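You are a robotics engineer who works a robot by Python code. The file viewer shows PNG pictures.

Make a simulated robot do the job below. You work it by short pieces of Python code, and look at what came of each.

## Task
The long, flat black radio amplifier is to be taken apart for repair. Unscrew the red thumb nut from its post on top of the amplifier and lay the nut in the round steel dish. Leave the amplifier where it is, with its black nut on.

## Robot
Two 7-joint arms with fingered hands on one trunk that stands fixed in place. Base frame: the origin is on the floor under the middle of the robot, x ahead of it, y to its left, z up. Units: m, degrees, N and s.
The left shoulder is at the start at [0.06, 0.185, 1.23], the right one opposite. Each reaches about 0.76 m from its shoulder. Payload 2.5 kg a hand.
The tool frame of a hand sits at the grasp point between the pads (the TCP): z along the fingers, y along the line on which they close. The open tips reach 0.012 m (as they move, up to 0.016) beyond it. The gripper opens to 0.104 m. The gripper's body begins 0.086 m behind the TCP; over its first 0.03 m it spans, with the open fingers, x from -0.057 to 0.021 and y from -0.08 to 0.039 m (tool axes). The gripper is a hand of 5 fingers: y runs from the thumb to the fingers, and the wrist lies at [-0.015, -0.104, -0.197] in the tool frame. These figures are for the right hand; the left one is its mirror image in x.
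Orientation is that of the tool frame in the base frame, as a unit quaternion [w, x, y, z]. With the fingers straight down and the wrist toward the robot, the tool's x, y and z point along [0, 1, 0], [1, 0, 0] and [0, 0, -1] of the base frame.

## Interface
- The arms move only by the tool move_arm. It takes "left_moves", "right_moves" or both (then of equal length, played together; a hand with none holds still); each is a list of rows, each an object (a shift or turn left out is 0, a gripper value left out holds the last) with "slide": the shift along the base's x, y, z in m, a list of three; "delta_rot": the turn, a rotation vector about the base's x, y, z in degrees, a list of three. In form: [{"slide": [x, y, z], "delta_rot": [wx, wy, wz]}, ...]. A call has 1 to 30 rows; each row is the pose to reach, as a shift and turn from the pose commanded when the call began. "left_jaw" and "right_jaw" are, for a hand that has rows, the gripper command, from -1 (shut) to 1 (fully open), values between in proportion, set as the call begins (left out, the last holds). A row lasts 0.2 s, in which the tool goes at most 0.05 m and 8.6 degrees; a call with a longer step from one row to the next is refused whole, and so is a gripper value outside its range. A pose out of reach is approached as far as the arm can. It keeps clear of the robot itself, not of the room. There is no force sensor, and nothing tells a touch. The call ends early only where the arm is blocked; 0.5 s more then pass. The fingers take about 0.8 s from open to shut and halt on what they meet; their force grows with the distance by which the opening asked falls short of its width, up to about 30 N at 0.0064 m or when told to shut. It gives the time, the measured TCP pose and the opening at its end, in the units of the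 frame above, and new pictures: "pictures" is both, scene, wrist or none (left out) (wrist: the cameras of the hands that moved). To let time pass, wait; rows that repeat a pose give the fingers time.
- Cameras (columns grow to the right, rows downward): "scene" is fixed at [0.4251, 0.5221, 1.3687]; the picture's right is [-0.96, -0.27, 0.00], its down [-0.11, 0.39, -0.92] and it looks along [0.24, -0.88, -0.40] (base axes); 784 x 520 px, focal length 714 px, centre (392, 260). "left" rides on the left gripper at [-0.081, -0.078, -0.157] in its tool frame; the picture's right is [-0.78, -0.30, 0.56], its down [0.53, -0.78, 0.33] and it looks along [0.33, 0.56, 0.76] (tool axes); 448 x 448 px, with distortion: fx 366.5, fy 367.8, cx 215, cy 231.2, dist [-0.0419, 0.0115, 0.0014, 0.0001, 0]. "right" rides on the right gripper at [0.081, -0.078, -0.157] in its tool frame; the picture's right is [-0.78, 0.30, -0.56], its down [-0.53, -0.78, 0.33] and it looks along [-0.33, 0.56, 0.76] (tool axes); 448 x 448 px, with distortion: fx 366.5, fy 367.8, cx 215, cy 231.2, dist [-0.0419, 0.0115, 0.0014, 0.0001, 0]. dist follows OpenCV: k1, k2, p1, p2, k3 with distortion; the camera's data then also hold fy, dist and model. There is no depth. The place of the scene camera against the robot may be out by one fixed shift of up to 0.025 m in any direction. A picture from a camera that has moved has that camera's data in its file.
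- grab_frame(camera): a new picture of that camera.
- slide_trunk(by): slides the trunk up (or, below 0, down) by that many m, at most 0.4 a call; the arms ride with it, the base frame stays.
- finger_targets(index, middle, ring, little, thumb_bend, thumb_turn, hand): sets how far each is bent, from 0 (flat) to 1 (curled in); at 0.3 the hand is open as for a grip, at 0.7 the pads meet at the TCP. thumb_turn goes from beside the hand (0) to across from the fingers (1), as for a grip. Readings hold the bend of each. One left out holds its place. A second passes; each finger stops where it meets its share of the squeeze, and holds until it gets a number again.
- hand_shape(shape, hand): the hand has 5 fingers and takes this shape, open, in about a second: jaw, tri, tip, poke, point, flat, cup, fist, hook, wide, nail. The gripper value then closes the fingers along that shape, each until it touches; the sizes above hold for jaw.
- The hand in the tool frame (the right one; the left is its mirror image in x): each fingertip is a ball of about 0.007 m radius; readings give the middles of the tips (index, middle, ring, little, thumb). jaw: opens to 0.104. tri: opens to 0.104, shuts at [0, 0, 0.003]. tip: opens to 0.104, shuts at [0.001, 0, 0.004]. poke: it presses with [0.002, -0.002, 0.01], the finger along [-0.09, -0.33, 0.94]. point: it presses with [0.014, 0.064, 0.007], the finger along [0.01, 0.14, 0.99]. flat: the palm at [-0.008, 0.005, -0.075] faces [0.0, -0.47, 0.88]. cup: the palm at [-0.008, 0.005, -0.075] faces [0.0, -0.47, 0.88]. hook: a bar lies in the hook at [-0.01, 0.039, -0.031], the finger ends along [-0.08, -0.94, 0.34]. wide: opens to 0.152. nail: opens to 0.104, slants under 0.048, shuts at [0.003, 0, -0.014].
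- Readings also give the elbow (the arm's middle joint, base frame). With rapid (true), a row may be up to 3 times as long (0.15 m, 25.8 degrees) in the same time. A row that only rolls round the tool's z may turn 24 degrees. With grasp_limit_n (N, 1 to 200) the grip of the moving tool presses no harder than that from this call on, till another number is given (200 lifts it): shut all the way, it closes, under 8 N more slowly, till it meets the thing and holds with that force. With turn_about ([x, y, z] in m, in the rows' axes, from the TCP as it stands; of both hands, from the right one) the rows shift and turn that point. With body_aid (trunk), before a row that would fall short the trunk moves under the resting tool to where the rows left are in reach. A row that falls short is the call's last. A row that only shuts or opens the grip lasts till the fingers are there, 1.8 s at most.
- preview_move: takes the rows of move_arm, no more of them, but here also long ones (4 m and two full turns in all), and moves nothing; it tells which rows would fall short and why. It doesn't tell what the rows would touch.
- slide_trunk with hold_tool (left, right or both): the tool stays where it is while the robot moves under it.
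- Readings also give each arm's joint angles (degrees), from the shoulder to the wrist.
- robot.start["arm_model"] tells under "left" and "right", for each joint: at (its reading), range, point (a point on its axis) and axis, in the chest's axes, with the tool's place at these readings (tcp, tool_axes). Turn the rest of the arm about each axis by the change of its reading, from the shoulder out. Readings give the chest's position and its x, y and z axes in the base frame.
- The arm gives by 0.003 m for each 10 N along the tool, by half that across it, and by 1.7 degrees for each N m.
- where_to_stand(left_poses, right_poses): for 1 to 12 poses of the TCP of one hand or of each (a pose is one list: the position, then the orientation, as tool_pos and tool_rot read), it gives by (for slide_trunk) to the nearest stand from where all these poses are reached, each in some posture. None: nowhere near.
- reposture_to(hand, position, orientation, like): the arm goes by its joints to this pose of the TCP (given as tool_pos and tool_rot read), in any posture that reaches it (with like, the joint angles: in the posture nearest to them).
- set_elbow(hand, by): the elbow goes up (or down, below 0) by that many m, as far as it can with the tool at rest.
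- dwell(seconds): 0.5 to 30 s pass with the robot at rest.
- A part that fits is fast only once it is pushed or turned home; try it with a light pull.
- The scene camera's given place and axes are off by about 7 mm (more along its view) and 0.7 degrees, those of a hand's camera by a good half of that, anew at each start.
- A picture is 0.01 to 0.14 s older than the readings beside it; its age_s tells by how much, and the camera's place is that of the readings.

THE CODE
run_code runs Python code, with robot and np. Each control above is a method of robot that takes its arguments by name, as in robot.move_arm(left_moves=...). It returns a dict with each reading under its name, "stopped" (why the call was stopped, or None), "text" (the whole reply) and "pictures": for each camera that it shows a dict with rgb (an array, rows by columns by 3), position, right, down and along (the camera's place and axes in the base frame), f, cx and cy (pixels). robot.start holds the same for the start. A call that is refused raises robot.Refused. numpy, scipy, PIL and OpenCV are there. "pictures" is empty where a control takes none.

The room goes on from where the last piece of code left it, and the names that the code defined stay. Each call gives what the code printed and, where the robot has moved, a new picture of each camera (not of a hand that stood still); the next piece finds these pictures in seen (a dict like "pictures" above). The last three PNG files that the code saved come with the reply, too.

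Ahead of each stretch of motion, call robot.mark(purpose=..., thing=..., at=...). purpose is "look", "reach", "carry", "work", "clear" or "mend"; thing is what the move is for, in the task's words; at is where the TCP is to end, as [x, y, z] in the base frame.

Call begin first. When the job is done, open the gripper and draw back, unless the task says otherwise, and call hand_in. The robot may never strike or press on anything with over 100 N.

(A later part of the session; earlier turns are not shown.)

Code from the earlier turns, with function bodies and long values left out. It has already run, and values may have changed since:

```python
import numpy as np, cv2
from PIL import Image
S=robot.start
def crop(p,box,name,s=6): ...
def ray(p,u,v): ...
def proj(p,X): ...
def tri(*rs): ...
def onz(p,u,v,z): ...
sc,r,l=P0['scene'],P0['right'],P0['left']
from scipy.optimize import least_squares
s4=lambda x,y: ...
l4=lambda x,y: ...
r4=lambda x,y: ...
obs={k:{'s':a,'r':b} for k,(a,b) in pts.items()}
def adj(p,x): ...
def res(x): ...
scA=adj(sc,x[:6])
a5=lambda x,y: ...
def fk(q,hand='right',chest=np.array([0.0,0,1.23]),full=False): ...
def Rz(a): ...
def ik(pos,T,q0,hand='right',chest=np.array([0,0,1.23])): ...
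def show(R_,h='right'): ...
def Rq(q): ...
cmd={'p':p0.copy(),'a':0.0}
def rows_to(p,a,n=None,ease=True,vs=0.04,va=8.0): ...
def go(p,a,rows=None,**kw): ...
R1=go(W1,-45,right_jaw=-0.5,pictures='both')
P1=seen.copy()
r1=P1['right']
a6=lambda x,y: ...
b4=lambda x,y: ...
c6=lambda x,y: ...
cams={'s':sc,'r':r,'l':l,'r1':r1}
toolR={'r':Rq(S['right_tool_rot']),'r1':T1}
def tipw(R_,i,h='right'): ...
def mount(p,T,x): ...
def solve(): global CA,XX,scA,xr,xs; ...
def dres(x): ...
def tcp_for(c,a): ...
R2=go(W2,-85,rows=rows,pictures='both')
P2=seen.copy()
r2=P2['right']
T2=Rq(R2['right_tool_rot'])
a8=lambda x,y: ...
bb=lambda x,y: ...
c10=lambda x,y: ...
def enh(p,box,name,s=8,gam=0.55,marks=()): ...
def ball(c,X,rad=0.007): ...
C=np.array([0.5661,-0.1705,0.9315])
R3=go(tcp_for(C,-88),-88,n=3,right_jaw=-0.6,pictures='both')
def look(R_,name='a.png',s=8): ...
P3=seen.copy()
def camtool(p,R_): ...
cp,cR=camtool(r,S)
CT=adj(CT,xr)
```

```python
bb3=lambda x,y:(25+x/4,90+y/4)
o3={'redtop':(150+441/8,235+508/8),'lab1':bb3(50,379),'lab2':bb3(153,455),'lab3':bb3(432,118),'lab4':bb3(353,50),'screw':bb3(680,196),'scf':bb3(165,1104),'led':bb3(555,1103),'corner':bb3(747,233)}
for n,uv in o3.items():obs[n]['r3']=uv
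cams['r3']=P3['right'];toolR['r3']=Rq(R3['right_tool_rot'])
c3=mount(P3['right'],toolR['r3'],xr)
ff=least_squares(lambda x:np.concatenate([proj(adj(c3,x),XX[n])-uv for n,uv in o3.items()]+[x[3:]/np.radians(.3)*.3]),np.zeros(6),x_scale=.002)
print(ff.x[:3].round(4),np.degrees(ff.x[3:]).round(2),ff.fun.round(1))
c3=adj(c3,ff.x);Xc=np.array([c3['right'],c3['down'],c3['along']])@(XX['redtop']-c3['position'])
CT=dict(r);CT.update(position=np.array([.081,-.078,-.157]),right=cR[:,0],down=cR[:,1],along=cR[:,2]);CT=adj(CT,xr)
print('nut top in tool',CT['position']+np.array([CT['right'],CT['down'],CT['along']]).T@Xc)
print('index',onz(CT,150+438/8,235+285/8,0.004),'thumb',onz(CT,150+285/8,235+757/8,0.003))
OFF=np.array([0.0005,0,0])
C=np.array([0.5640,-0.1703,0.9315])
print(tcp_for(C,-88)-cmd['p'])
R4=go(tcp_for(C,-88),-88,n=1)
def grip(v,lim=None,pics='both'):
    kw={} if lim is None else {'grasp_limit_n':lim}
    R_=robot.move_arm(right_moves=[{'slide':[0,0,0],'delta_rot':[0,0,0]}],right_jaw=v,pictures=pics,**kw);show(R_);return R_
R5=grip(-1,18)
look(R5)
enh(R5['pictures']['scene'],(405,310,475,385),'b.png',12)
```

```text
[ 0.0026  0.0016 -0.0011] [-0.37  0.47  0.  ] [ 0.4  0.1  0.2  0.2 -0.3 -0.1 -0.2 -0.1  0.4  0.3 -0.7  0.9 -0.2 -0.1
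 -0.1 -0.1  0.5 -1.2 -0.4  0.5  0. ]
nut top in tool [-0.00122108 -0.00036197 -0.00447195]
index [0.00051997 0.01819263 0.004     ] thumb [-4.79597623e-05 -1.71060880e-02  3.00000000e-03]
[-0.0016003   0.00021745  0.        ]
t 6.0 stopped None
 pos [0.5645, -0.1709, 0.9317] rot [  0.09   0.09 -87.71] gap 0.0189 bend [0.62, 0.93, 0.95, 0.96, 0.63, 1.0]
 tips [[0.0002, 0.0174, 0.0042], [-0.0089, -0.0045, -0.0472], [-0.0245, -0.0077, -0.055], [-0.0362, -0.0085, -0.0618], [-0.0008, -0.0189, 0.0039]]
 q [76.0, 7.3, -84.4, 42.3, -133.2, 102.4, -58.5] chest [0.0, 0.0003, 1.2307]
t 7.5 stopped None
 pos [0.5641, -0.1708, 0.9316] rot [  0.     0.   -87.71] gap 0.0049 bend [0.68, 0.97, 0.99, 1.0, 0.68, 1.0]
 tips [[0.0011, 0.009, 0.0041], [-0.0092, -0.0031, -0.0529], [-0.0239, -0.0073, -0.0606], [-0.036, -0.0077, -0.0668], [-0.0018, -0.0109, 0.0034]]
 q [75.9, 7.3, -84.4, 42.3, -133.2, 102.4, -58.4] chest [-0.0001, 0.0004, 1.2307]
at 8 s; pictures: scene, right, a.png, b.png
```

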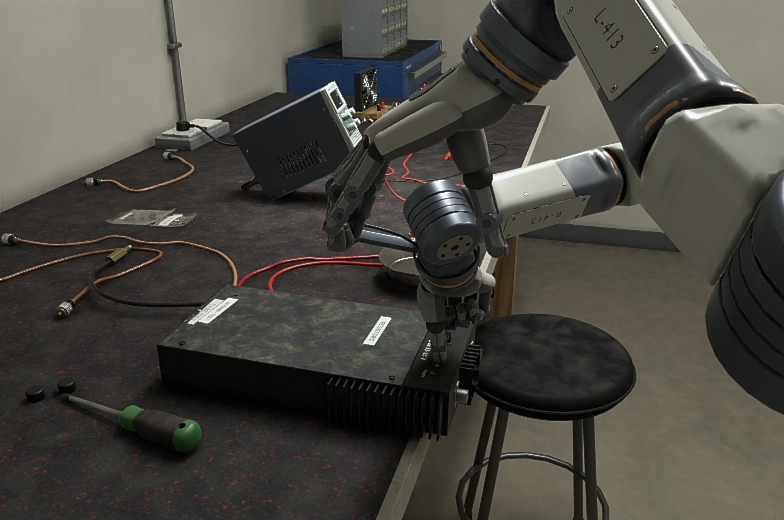

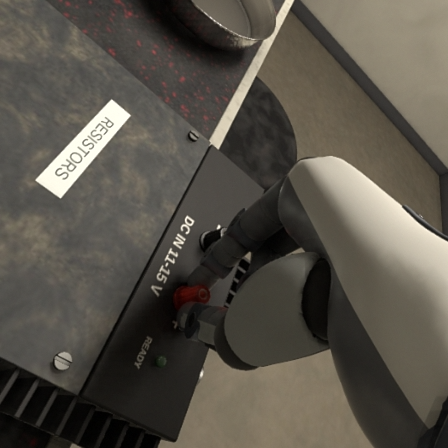

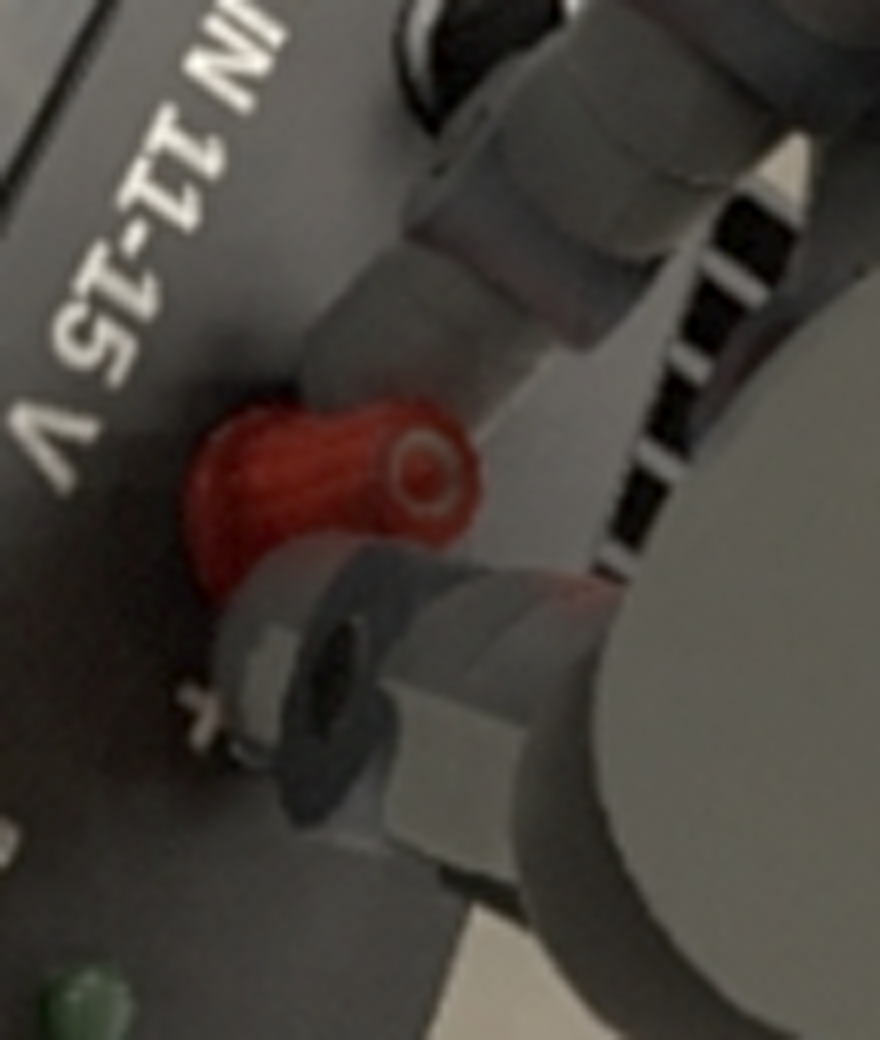

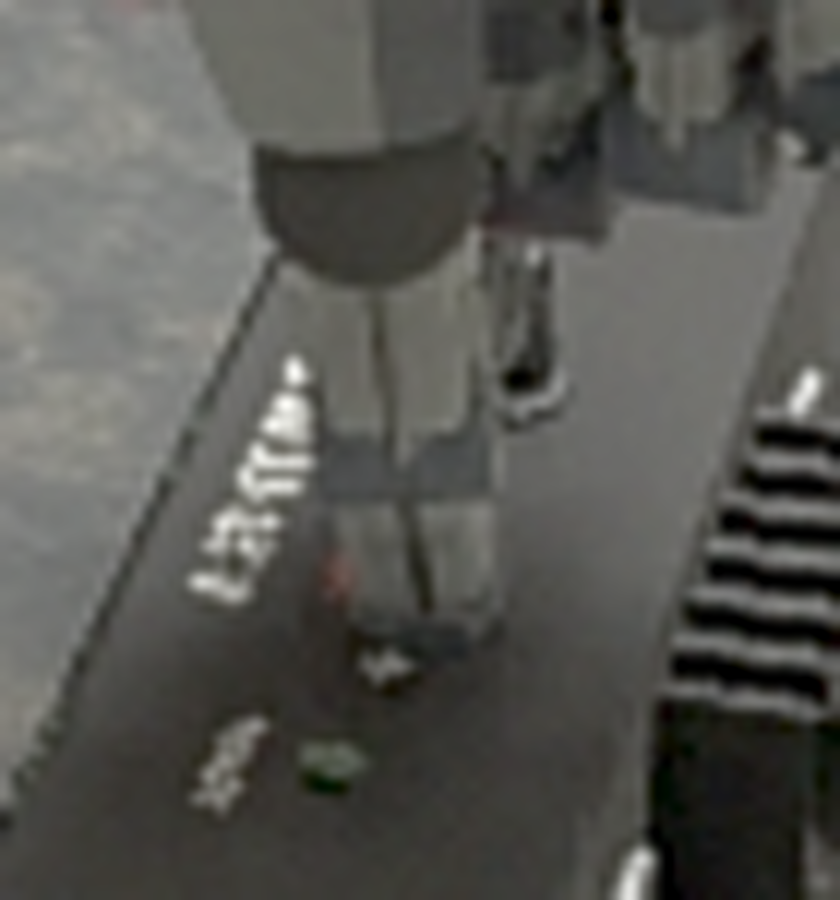

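```python
def roll_rows(da,step=13):
    n=int(np.ceil(abs(da)/step))+1
    w=np.ones(n);w[0]=w[-1]=0.5;s=np.cumsum(w)/w.sum()
    return [{'slide':[0,0,0],'delta_rot':[0,0,float(da*v)]} for v in s]
robot.mark(purpose='work',thing='red thumb nut',at=[float(v) for v in cmd['p']])
rows=roll_rows(28-cmd['a'],11)
print(robot.preview_move(right_moves=rows)['text'])
R6=go(cmd['p'],28,rows=rows,pictures='both')
look(R6)
enh(R6['pictures']['scene'],(405,310,475,385),'b.png',12)
```

```text
every row is in reach
right fingertips at the last pose, as now bent (base frame): [[0.571, -0.166, 0.927], [0.565, -0.181, 0.984], [0.569, -0.196, 0.992], [0.573, -0.207, 0.998], [0.555, -0.178, 0.928]]
t 10.3 stopped None
 pos [0.5654, -0.1714, 0.9324] rot [ 0.08 -0.25 27.84] gap 0.0058 bend [0.67, 1.0, 1.0, 1.0, 0.68, 1.0]
 tips [[0.0004, 0.0092, 0.0041], [-0.0082, -0.001, -0.0589], [-0.0251, -0.0038, -0.0663], [-0.0367, -0.005, -0.071], [0.0009, -0.0108, 0.0029]]
 q [78.4, 45.2, -93.6, 79.2, -102.5, 39.9, -169.3] chest [0.0, 0.0003, 1.2307]
at 10 s; pictures: scene, right, a.png, b.png
```

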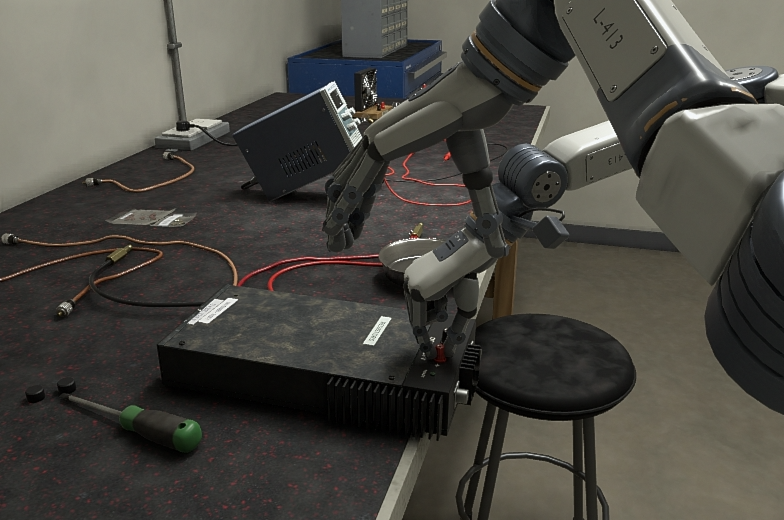

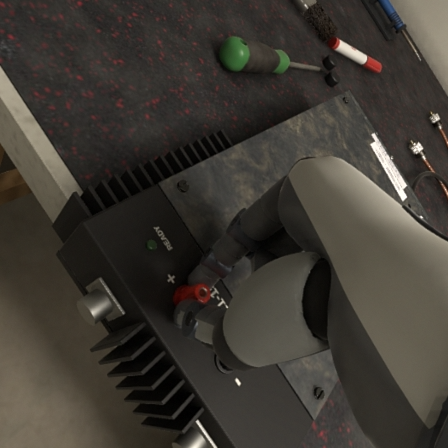

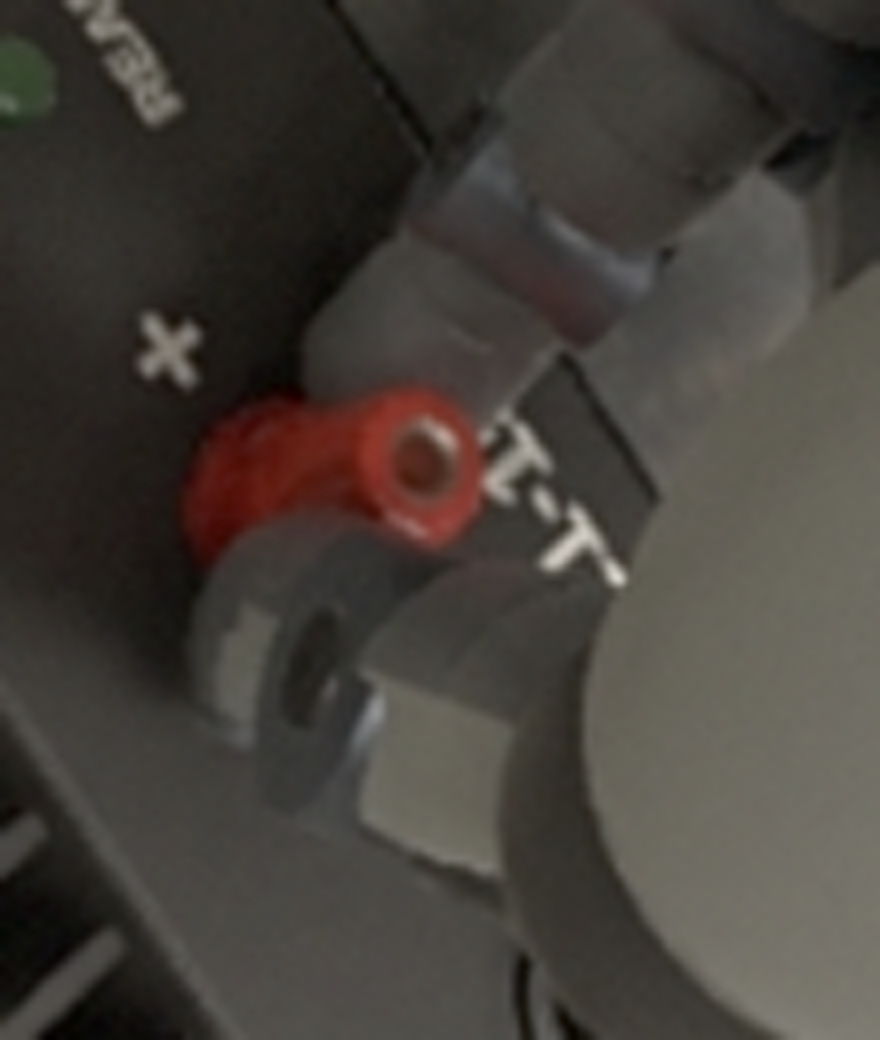

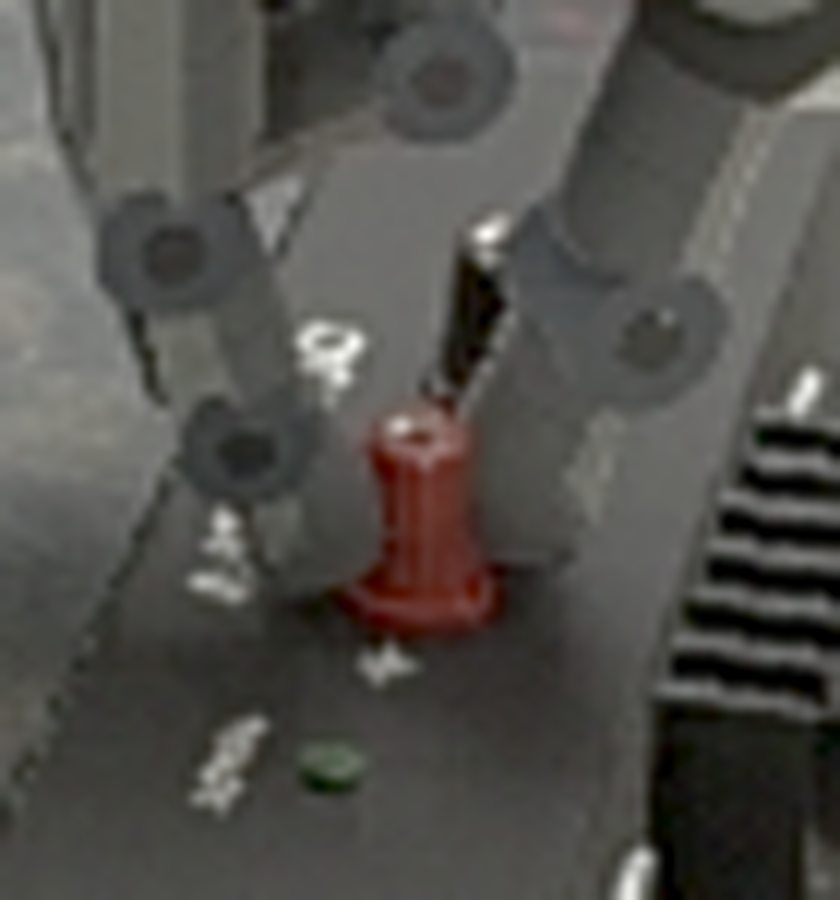

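```python
Z={'slide':[0,0,0],'delta_rot':[0,0,0]}
LOG=[('g1',R5),('t1',R6)]
def back(a=-90,dp=(0,0,0)):
    rows=roll_rows(a-cmd['a'],18);n=len(rows)
    for i,w in enumerate(rows):w['slide']=[float(v*(i+1)/n) for v in dp]
    return go(cmd['p']+dp,a,rows=[Z]+rows,right_jaw=-0.6,pictures='both')
def stroke(a=28,dz=0.0,lim=18):
    rows=roll_rows(a-cmd['a'],13);n=len(rows)
    for i,w in enumerate(rows):w['slide']=[0,0,float(dz*(i+1)/n)]
    return go(cmd['p']+[0,0,dz],a,rows=[Z]+rows,right_jaw=-1,grasp_limit_n=lim,pictures='both')
def sheet(items,name='a.png',cam='right',box=(160,262,230,332),s=6,gam=.7):
    ims=[]
    for nm,R_ in items:
        p=R_['pictures'][cam];im=np.asarray(p['rgb']).astype(float)[box[1]:box[3],box[0]:box[2]]
        im=cv2.resize((255*(im/255)**gam).astype(np.uint8),None,fx=s,fy=s,interpolation=cv2.INTER_CUBIC)
        cv2.putText(im,nm,(5,20),0,.7,(255,255,0),2);ims.append(im)
    while len(ims)%3:ims.append(ims[0]*0)
    Image.fromarray(np.vstack([np.hstack(ims[i:i+3]) for i in range(0,len(ims),3)])).save(name)
Rb=back();LOG.append(('b2',Rb))
Rt=stroke();LOG.append(('t2',Rt))
sheet([('b1',R3)]+LOG)
sheet([('0',S),('t1',R6),('t2',Rt)],'b.png','scene',(422,332,458,372),11)
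```

```text
t 13.2 stopped None
 pos [0.5629, -0.1699, 0.93] rot [-9.000e-02  2.700e-01 -9.011e+01] gap 0.0206 bend [0.61, 0.93, 0.95, 0.96, 0.62, 1.0]
 tips [[0.0003, 0.0173, 0.0043], [-0.0086, -0.0039, -0.0464], [-0.0246, -0.0069, -0.0567], [-0.036, -0.0085, -0.0625], [-0.0001, -0.0185, 0.0033]]
 q [76.9, 5.6, -86.5, 38.7, -130.5, 102.1, -57.3] chest [0.0, 0.0004, 1.2307]
t 16.4 stopped None
 pos [0.5649, -0.1722, 0.9313] rot [ 0.16 -0.49 28.15] gap 0.0036 bend [0.67, 1.0, 1.0, 1.0, 0.67, 1.0]
 tips [[0.0008, 0.0092, 0.0039], [-0.0076, -0.0035, -0.0599], [-0.0251, -0.0045, -0.0652], [-0.0368, -0.0055, -0.0695], [0.0007, -0.0095, 0.003]]
 q [79.4, 45.3, -94.6, 79.5, -101.8, 39.8, -169.4] chest [0.0002, 0.0002, 1.2287]
at 16 s; pictures: scene, a.png, b.png
```

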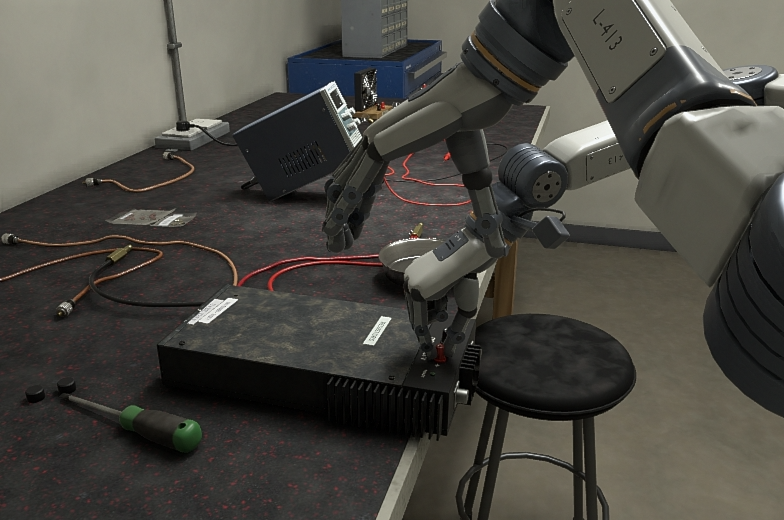

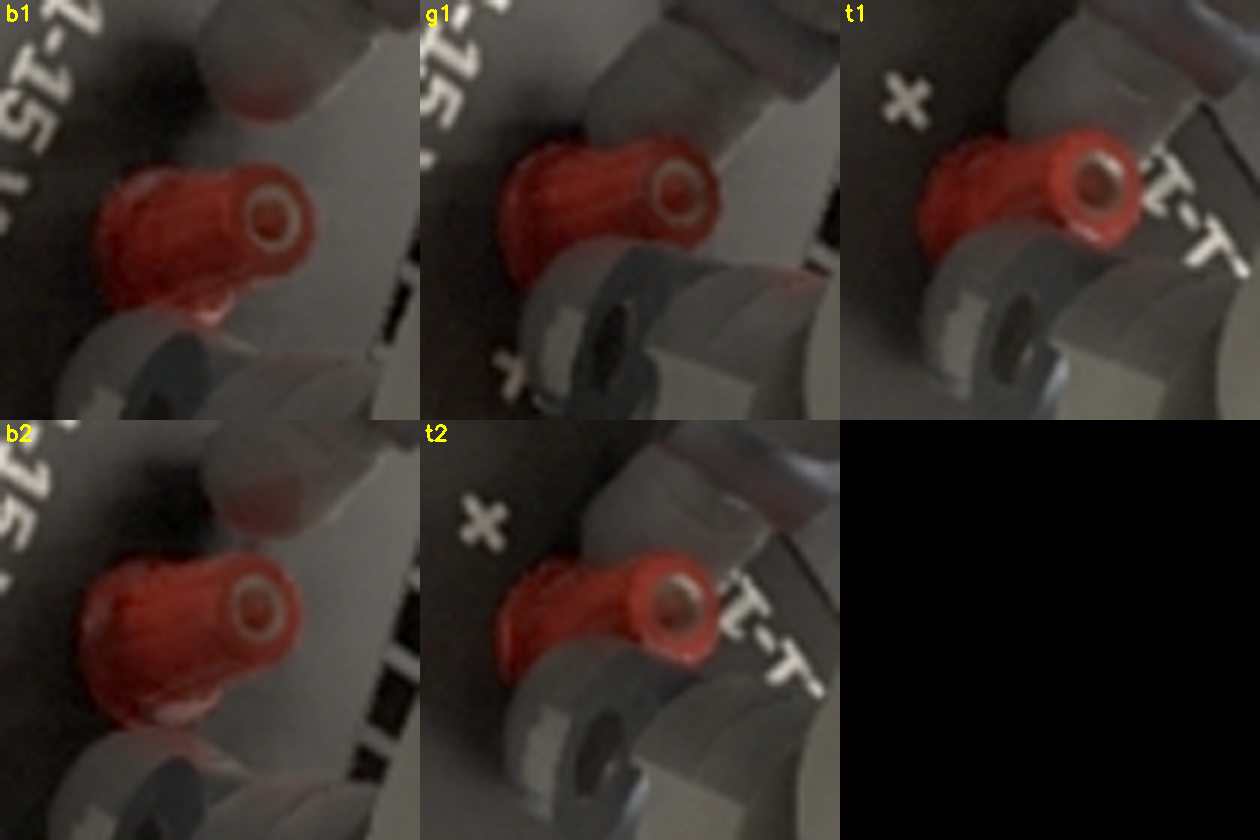

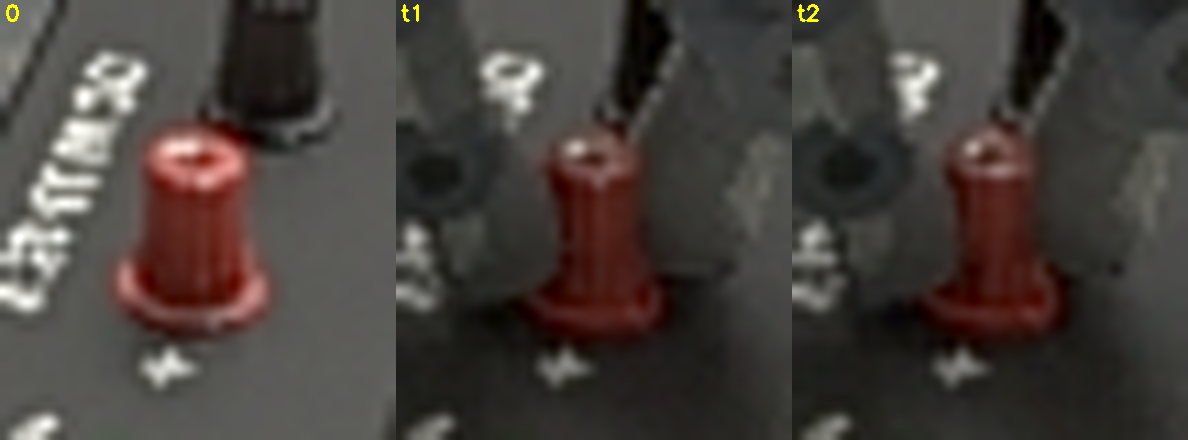

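```python
ZB=0.9315;k=2
def cycle(lim=13,pull=0.0018):
    global k,ZB
    k+=1;ZB+=0.0003
    Rb=back(dp=np.array([0,0,ZB-cmd['p'][2]]));LOG.append((f'b{k}',Rb))
    Rt=stroke(dz=pull,lim=lim);LOG.append((f't{k}',Rt))
def report(n=6):
    sheet(LOG[-6:])
    sheet(([('0',S)]+[e for e in LOG if e[0][0]=='t'][-(n-1):]),'b.png','scene',(422,326,458,372),10)
cycle();report()
```

```text
t 19.3 stopped None
 pos [0.563, -0.1723, 0.9313] rot [  0.18   0.18 -90.  ] gap 0.0225 bend [0.61, 0.93, 0.95, 0.96, 0.61, 1.0]
 tips [[0.0007, 0.0183, 0.0031], [-0.0089, -0.0037, -0.0465], [-0.0252, -0.0074, -0.0562], [-0.0364, -0.0082, -0.062], [0.0001, -0.0196, 0.0032]]
 q [76.5, 5.9, -85.0, 39.3, -132.1, 102.4, -57.6] chest [-0.0003, -0.0003, 1.2296]
t 23.0 stopped None
 pos [0.5653, -0.17, 0.932] rot [ 0.   -0.33 27.99] gap 0.0051 bend [0.67, 1.0, 1.0, 1.0, 0.67, 1.0]
 tips [[0.0005, 0.0096, 0.0034], [-0.0081, -0.0018, -0.0583], [-0.0249, -0.0045, -0.0662], [-0.037, -0.0046, -0.0709], [0.0009, -0.0101, 0.0024]]
 q [78.3, 45.4, -92.7, 79.9, -103.4, 40.8, -168.9] chest [0.0007, 0.0006, 1.2295]
at 23 s; pictures: scene, a.png, b.png
```

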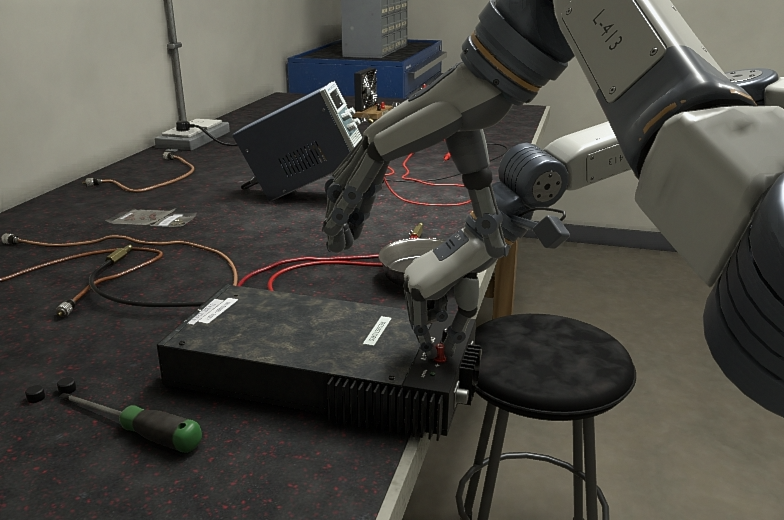

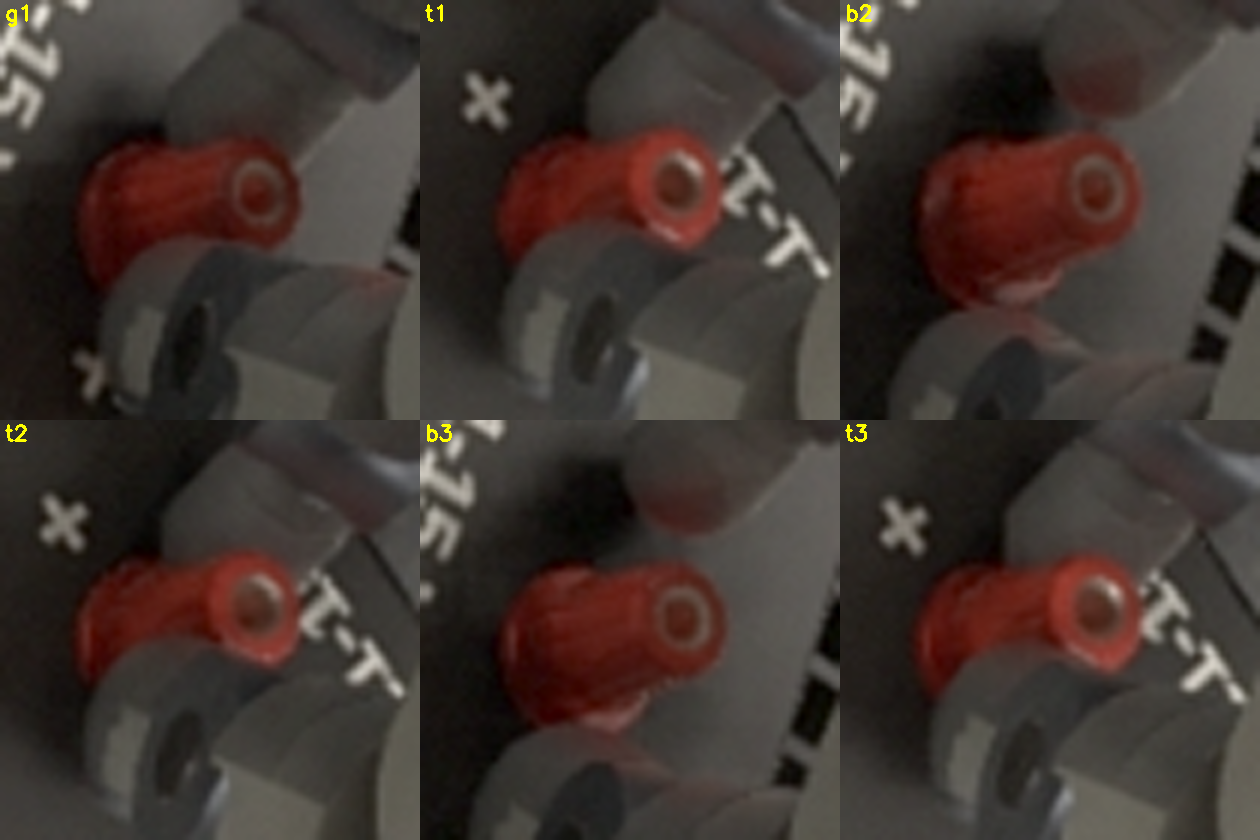

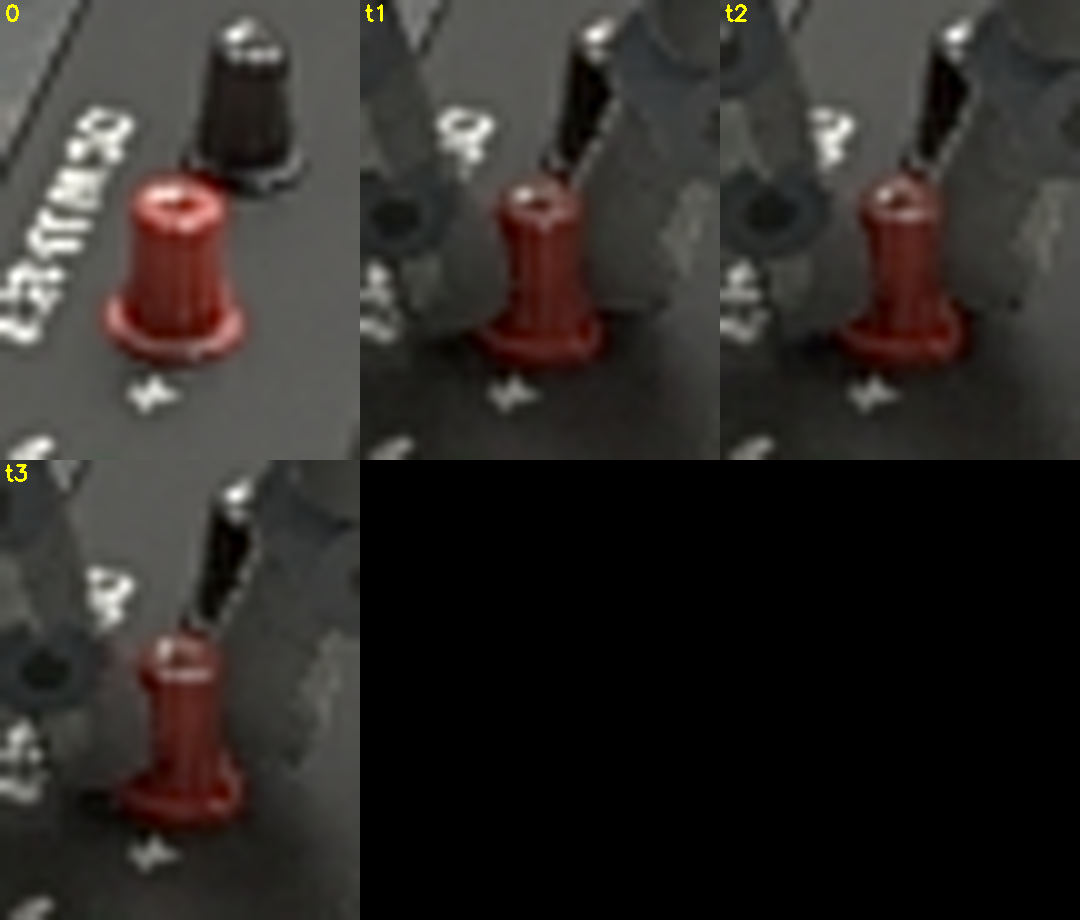

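```python
def gray(R_,cam='right'):return np.asarray(R_['pictures'][cam]['rgb']).astype(np.float32)
def match(ref,img,c,h,srch=7,up=8):
    A=cv2.resize(ref[c[1]-h:c[1]+h,c[0]-h:c[0]+h],None,fx=up,fy=up,interpolation=cv2.INTER_CUBIC)
    B=cv2.resize(img[c[1]-h-srch:c[1]+h+srch,c[0]-h-srch:c[0]+h+srch],None,fx=up,fy=up,interpolation=cv2.INTER_CUBIC)
    m=cv2.matchTemplate(B,A,cv2.TM_CCOEFF_NORMED);_,v,_,loc=cv2.minMaxLoc(m)
    return np.array(loc)/up-srch,v
def rise(R_):
    ref=gray(R6);im=gray(R_)
    d1,v1=match(ref,im,(203,292),7);d2,v2=match(ref,im,(171,279),7)
    e=np.array([1.15,-0.3]);return float((d1-d2)@e/(e@e)),d1,d2,round(v1,2),round(v2,2)
cycle()
for nm,R_ in LOG:
    if nm[0]=='t':print(nm,rise(R_))
report()
```

```text
t 25.9 stopped None
 pos [0.5636, -0.1703, 0.9317] rot [ -0.18  -0.   -90.  ] gap 0.023 bend [0.61, 0.93, 0.95, 0.96, 0.61, 1.0]
 tips [[0.0001, 0.0181, 0.0034], [-0.0078, -0.0041, -0.0469], [-0.0243, -0.0073, -0.0565], [-0.036, -0.008, -0.0618], [0.0006, -0.0173, 0.0029]]
 q [77.1, 5.7, -86.2, 39.2, -131.0, 102.6, -57.4] chest [0.0003, 0.0005, 1.2295]
t 29.5 stopped None
 pos [0.5654, -0.1713, 0.9332] rot [ 0.08 -0.08 28.31] gap 0.0064 bend [0.68, 1.0, 1.0, 1.0, 0.68, 1.0]
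 tips [[0.001, 0.0101, 0.0047], [-0.0075, -0.0015, -0.0594], [-0.0251, -0.0032, -0.0659], [-0.0362, -0.0048, -0.071], [0.0031, -0.0103, 0.0024]]
 q [79.9, 45.3, -95.0, 79.4, -101.2, 40.0, -169.7] chest [0.0007, 0.0003, 1.2295]
t1 (0.0, array([0., 0.]), array([0., 0.]), 1.0, 1.0)
t2 (0.20353982300884957, array([-0.25 ,  0.375]), array([-0.5  ,  0.375]), 0.96, 1.0)
t3 (0.4336283185840708, array([0.   , 0.875]), array([-0.5,  1. ]), 0.97, 0.99)
t4 (0.23008849557522124, array([-1.75 , -0.625]), array([-2. , -0.5]), 0.94, 0.99)
at 30 s; pictures: scene, a.png, b.png
```

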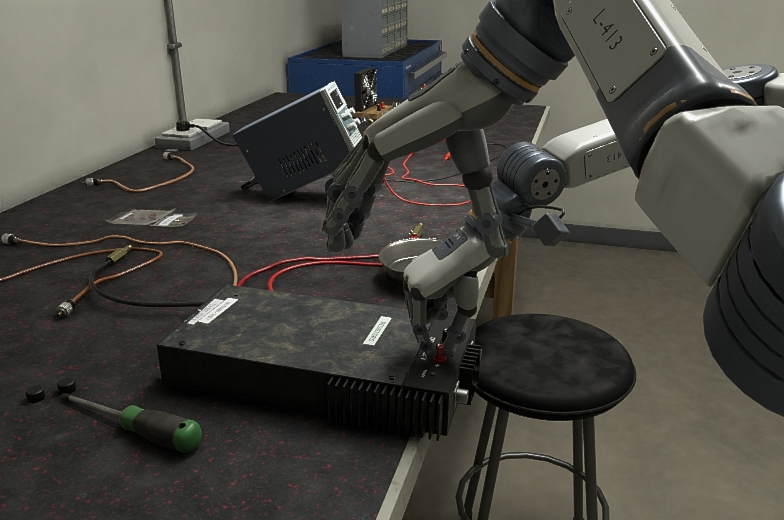

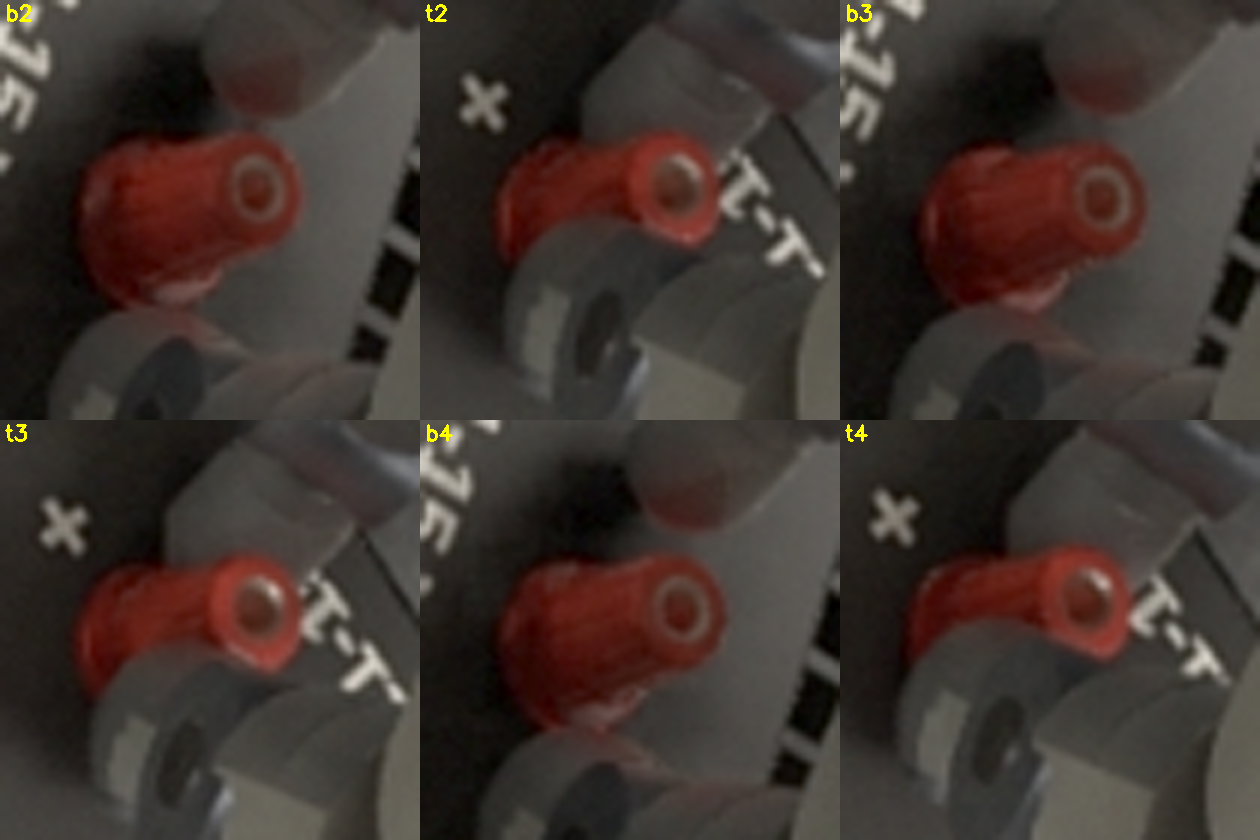

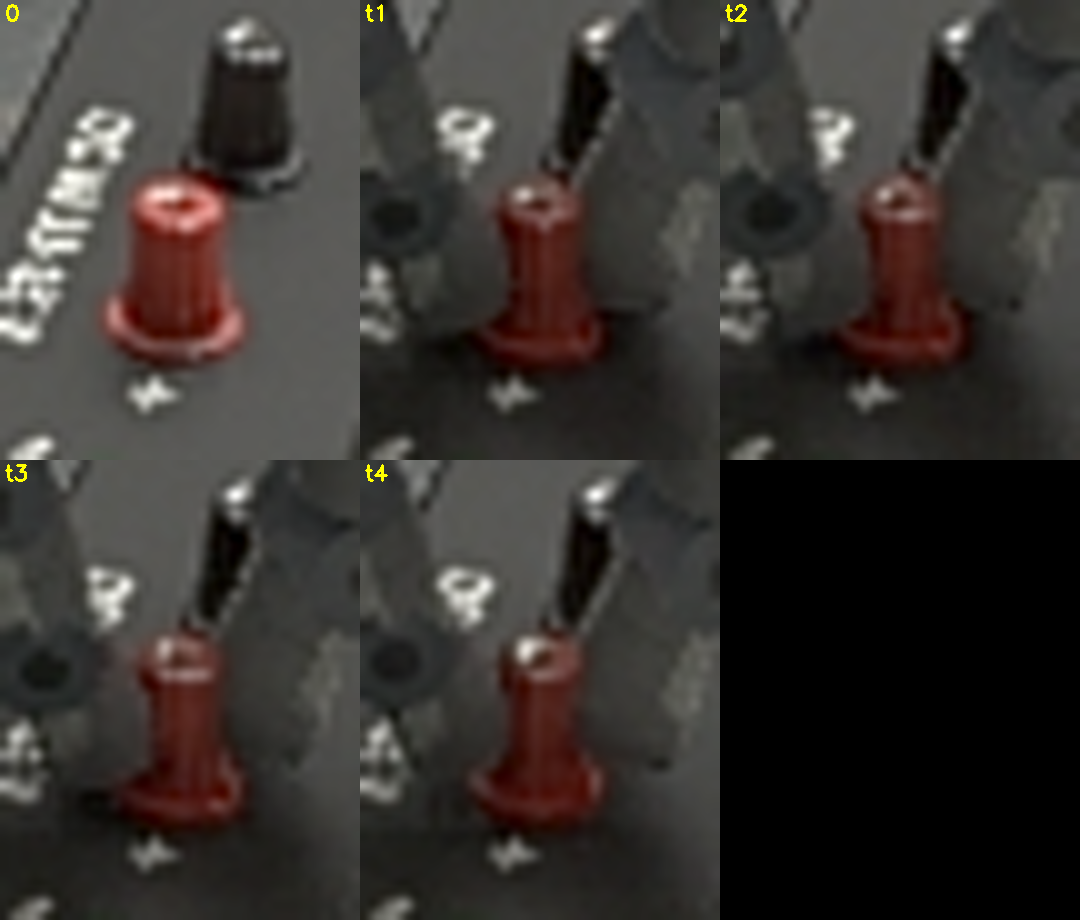

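```python
def g1(R_):return cv2.cvtColor(np.asarray(R_['pictures']['right']['rgb']).astype(np.uint8),cv2.COLOR_RGB2GRAY).astype(np.float32)
def rise2(Rref,R_,ptsref,ring,h=7):
    A=gray(Rref);B=gray(R_);src=[];dst=[]
    for c in ptsref:
        d,v=match(A,B,c,9,10,up=8)
        if v>0.8:src.append(c);dst.append(np.array(c)+d)
    src=np.array(src,float);dst=np.array(dst)
    M=np.linalg.lstsq(np.c_[src,np.ones(len(src))],dst,rcond=None)[0]
    base=np.array(ring)+[-18,5]
    db=np.r_[base,1]@M-base
    red=lambda I:np.clip(I[...,0]-I[...,1],0,255).astype(np.float32)
    d,v=match(red(A),red(B),ring,h+3,7,up=16)
    e=np.array([1.15,-0.3])
    return round(float((d-db)@e/(e@e)),2),(d-db).round(2),len(src),round(v,2)
ptsB=[(188,225),(180,245),(170,268),(159,288),(163,362),(148,345),(142,362),(62,360),(193,135)]
ptsT=[(171,279),(152,245),(161,237),(183,186),(238,381),(317,392),(215,297)]
for nm,R_ in [('b1',R3)]+LOG:
    if nm[0]=='b':print(nm,rise2(LOG[2][1],R_,ptsB,(203,293)))
for nm,R_ in LOG:
    if nm[0]=='t':print(nm,rise2(R6,R_,ptsT,(203,292)))
# scene: red profile down the nut's middle
for nm,R_ in [('0',S)]+LOG:
    if nm[0] in '0t':
        I=gray(R_,'scene');red=(I[...,0]-I[...,1])/(I[...,0]+8)
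        print(nm,(100*red[339:348,438:442].mean(1)).round(0))
```

```text
b1 (-0.27, array([-0.28,  0.2 ]), 9, 0.97)
b2 (-0.0, array([-0., -0.]), 9, 1.0)
b3 (0.17, array([ 0.14, -0.25]), 9, 0.96)
b4 (0.37, array([ 0.32, -0.5 ]), 9, 0.97)
t1 (0.02, array([0.03, 0.  ]), 7, 1.0)
t2 (0.31, array([ 0.34, -0.15]), 7, 0.99)
t3 (0.55, array([ 0.64, -0.11]), 7, 0.99)
t4 (0.65, array([ 0.64, -0.59]), 7, 0.95)
0 [ 1.  2.  4. 20. 48. 40. 31. 63. 49.]
t1 [ 1.  2.  2.  9. 23. 23. 20. 43. 37.]
t2 [ 1.  1.  1. 11. 30. 27. 28. 43. 30.]
t3 [ 0.  0.  4. 16. 33. 25. 33. 41. 27.]
t4 [ 1.  1.  3. 12. 23. 15. 27. 37. 35.]
at 30 s; pictures: none, as the robot has not moved
```

```python
def cycle(lim=13,pull=0.002):
    global k,ZB
    k+=1;ZB+=0.0002
    Rb=back(dp=np.array([0,0,ZB-cmd['p'][2]]));LOG.append((f'b{k}',Rb))
    hb=rise2(LOG[2][1],Rb,ptsB,(203,293));print('b',k,hb)
    if Rb['stopped'] or hb[3]<0.85:return False
    Rt=stroke(dz=pull,lim=lim);LOG.append((f't{k}',Rt))
    ht=rise2(R6,Rt,ptsT,(203,292));print('t',k,ht)
    return not(Rt['stopped'] or ht[3]<0.85 or ht[0]-0.23*(k-1)>0.5)
for i in range(3):
    if not cycle():print('CHECK');break
report()
```

```text
t 32.4 stopped None
 pos [0.5634, -0.1715, 0.9321] rot [  0.27   0.09 -90.  ] gap 0.0217 bend [0.61, 0.93, 0.95, 0.96, 0.61, 1.0]
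 tips [[0.0001, 0.0177, 0.0042], [-0.0085, -0.0036, -0.0479], [-0.0249, -0.0064, -0.0544], [-0.037, -0.0075, -0.0623], [0.0003, -0.0185, 0.0027]]
 q [76.5, 6.0, -85.2, 39.5, -131.9, 102.3, -57.4] chest [-0.0002, 0.0001, 1.2317]
b 5 (0.66, array([ 0.72, -0.35]), 9, 0.97)
t 36.2 stopped None
 pos [0.5643, -0.1712, 0.9329] rot [-0.25 -0.41 28.41] gap 0.0075 bend [0.68, 1.0, 1.0, 1.0, 0.66, 1.0]
 tips [[0.0022, 0.0084, 0.0041], [-0.0093, -0.0019, -0.0587], [-0.0246, -0.0048, -0.0661], [-0.0374, -0.0057, -0.0708], [-0.0001, -0.0104, 0.0021]]
 q [78.5, 45.4, -93.0, 79.8, -102.8, 40.6, -169.6] chest [0.0006, 0.0008, 1.2294]
t 5 (0.86, array([ 1.06, -0.01]), 7, 0.99)
t 39.1 stopped None
 pos [0.563, -0.1703, 0.9321] rot [ -0.     0.18 -90.11] gap 0.0192 bend [0.61, 0.93, 0.95, 0.96, 0.63, 1.0]
 tips [[0.0005, 0.0168, 0.0038], [-0.0078, -0.0041, -0.048], [-0.0252, -0.0073, -0.0548], [-0.0352, -0.008, -0.0624], [0.0006, -0.0187, 0.0031]]
 q [77.1, 5.9, -86.3, 39.3, -130.6, 102.4, -57.3] chest [-0.0002, 0.0011, 1.2311]
b 6 (0.96, array([ 1.  , -0.67]), 9, 0.97)
t 42.8 stopped None
 pos [0.5636, -0.171, 0.9341] rot [ 0.25 -0.08 27.99] gap 0.0034 bend [0.67, 1.0, 1.0, 1.0, 0.69, 1.0]
 tips [[0.0009, 0.0089, 0.0038], [-0.0083, -0.0032, -0.0579], [-0.026, -0.0044, -0.0657], [-0.0366, -0.0048, -0.0703], [-0.0003, -0.0103, 0.0031]]
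 q [80.0, 45.3, -95.4, 79.6, -101.5, 39.6, -169.1] chest [-0.0, 0.001, 1.231]
t 6 (1.28, array([ 1.39, -0.71]), 7, 0.97)
t 45.9 stopped None
 pos [0.563, -0.1726, 0.9325] rot [-9.000e-02 -9.000e-02 -9.011e+01] gap 0.0194 bend [0.61, 0.93, 0.95, 0.96, 0.62, 1.0]
 tips [[0.0003, 0.0185, 0.0035], [-0.009, -0.003, -0.047], [-0.0249, -0.0075, -0.0556], [-0.0362, -0.0077, -0.0624], [-0.0001, -0.0191, 0.0032]]
 q [76.7, 5.5, -85.8, 38.6, -131.4, 102.2, -57.4] chest [-0.0001, 0.0004, 1.2314]
b 7 (1.21, array([ 1.29, -0.74]), 9, 0.96)
t 49.4 stopped None
 pos [0.5637, -0.171, 0.9357] rot [ 0.   -0.33 28.15] gap 0.0046 bend [0.67, 1.0, 1.0, 1.0, 0.68, 1.0]
 tips [[0.0013, 0.0095, 0.0044], [-0.0081, -0.0018, -0.0593], [-0.0254, -0.0051, -0.0657], [-0.0375, -0.0045, -0.07], [0.0003, -0.0104, 0.0025]]
 q [79.2, 45.6, -93.2, 79.9, -102.1, 41.0, -169.6] chest [0.0002, -0.0005, 1.2272]
t 7 (2.11, array([ 2.25, -1.3 ]), 7, 0.99)
CHECK
at 49 s; pictures: scene, a.png, b.png
```

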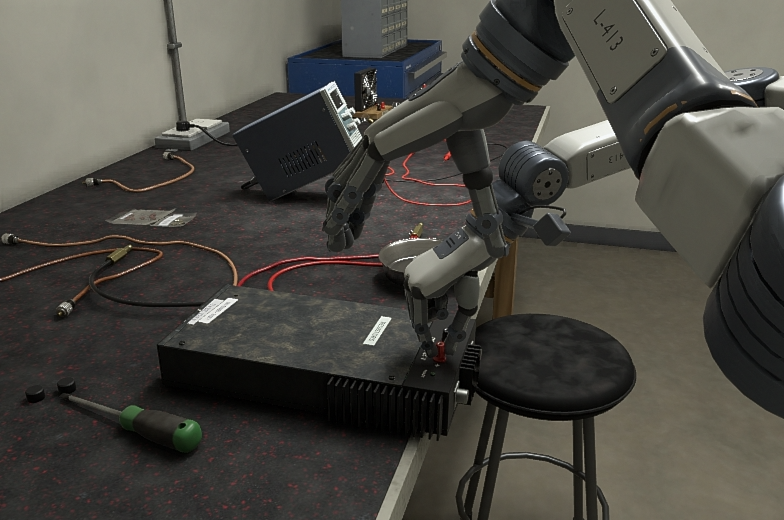

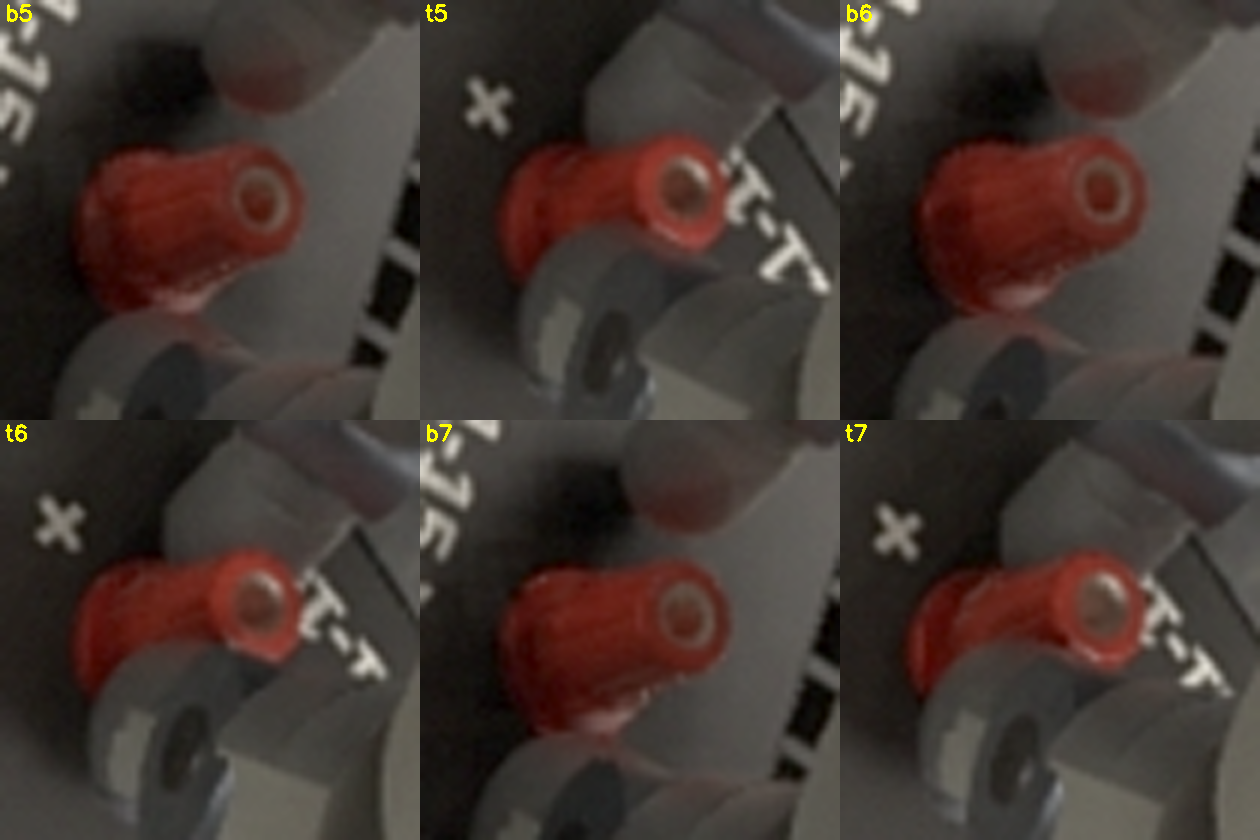

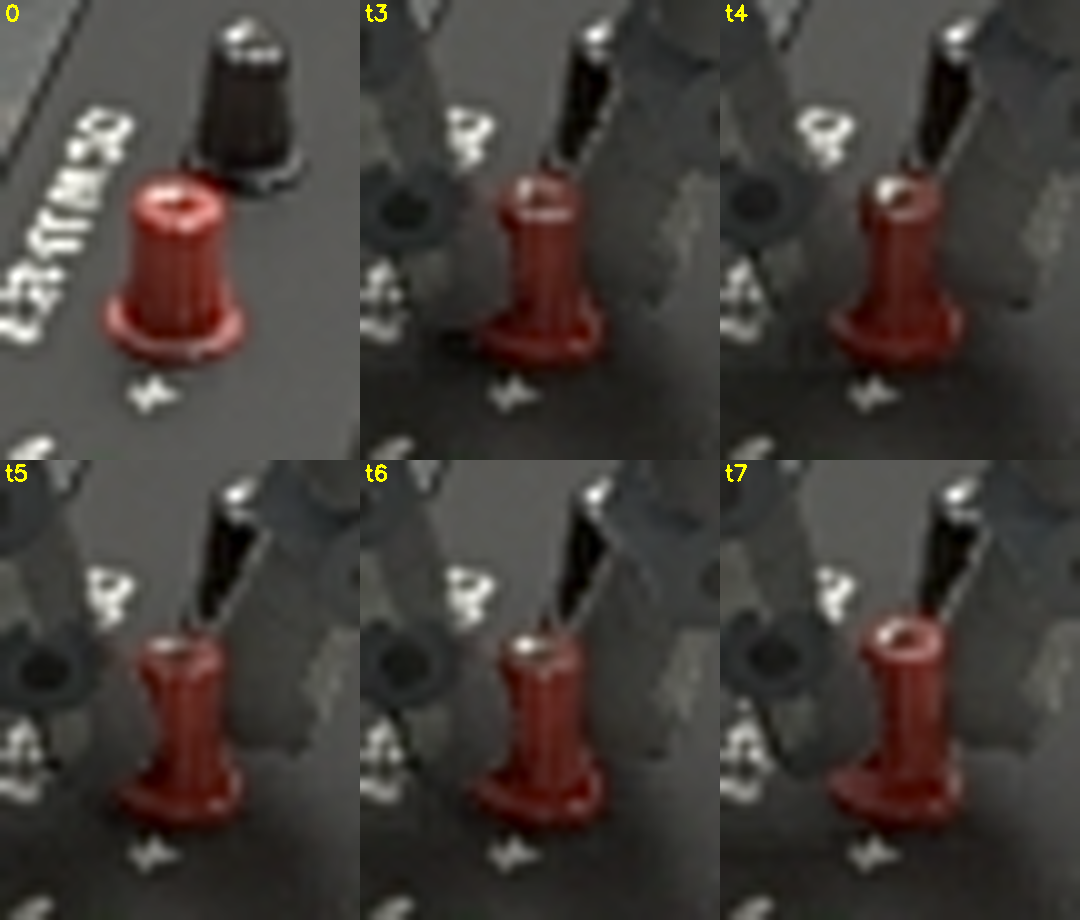

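```python
robot.mark(purpose='work',thing='red thumb nut',at=[float(v) for v in cmd['p']+[0,0,0.004]])
Ru=go(cmd['p']+[0,0,0.004],28,n=2,pictures='both');LOG.append(('tu',Ru))
report()
```

```text
t 50.2 stopped None
 pos [0.5641, -0.1702, 0.939] rot [ 0.   -0.16 28.15] gap 0.0035 bend [0.67, 1.0, 1.0, 1.0, 0.68, 1.0]
 tips [[0.0013, 0.0095, 0.0044], [-0.0081, -0.0018, -0.0593], [-0.0244, -0.0033, -0.0647], [-0.0375, -0.0045, -0.07], [-0.0002, -0.011, 0.003]]
 q [79.6, 45.8, -93.0, 80.3, -102.0, 41.6, -169.5] chest [0.0002, -0.0005, 1.2272]
at 50 s; pictures: scene, right, a.png, b.png
```

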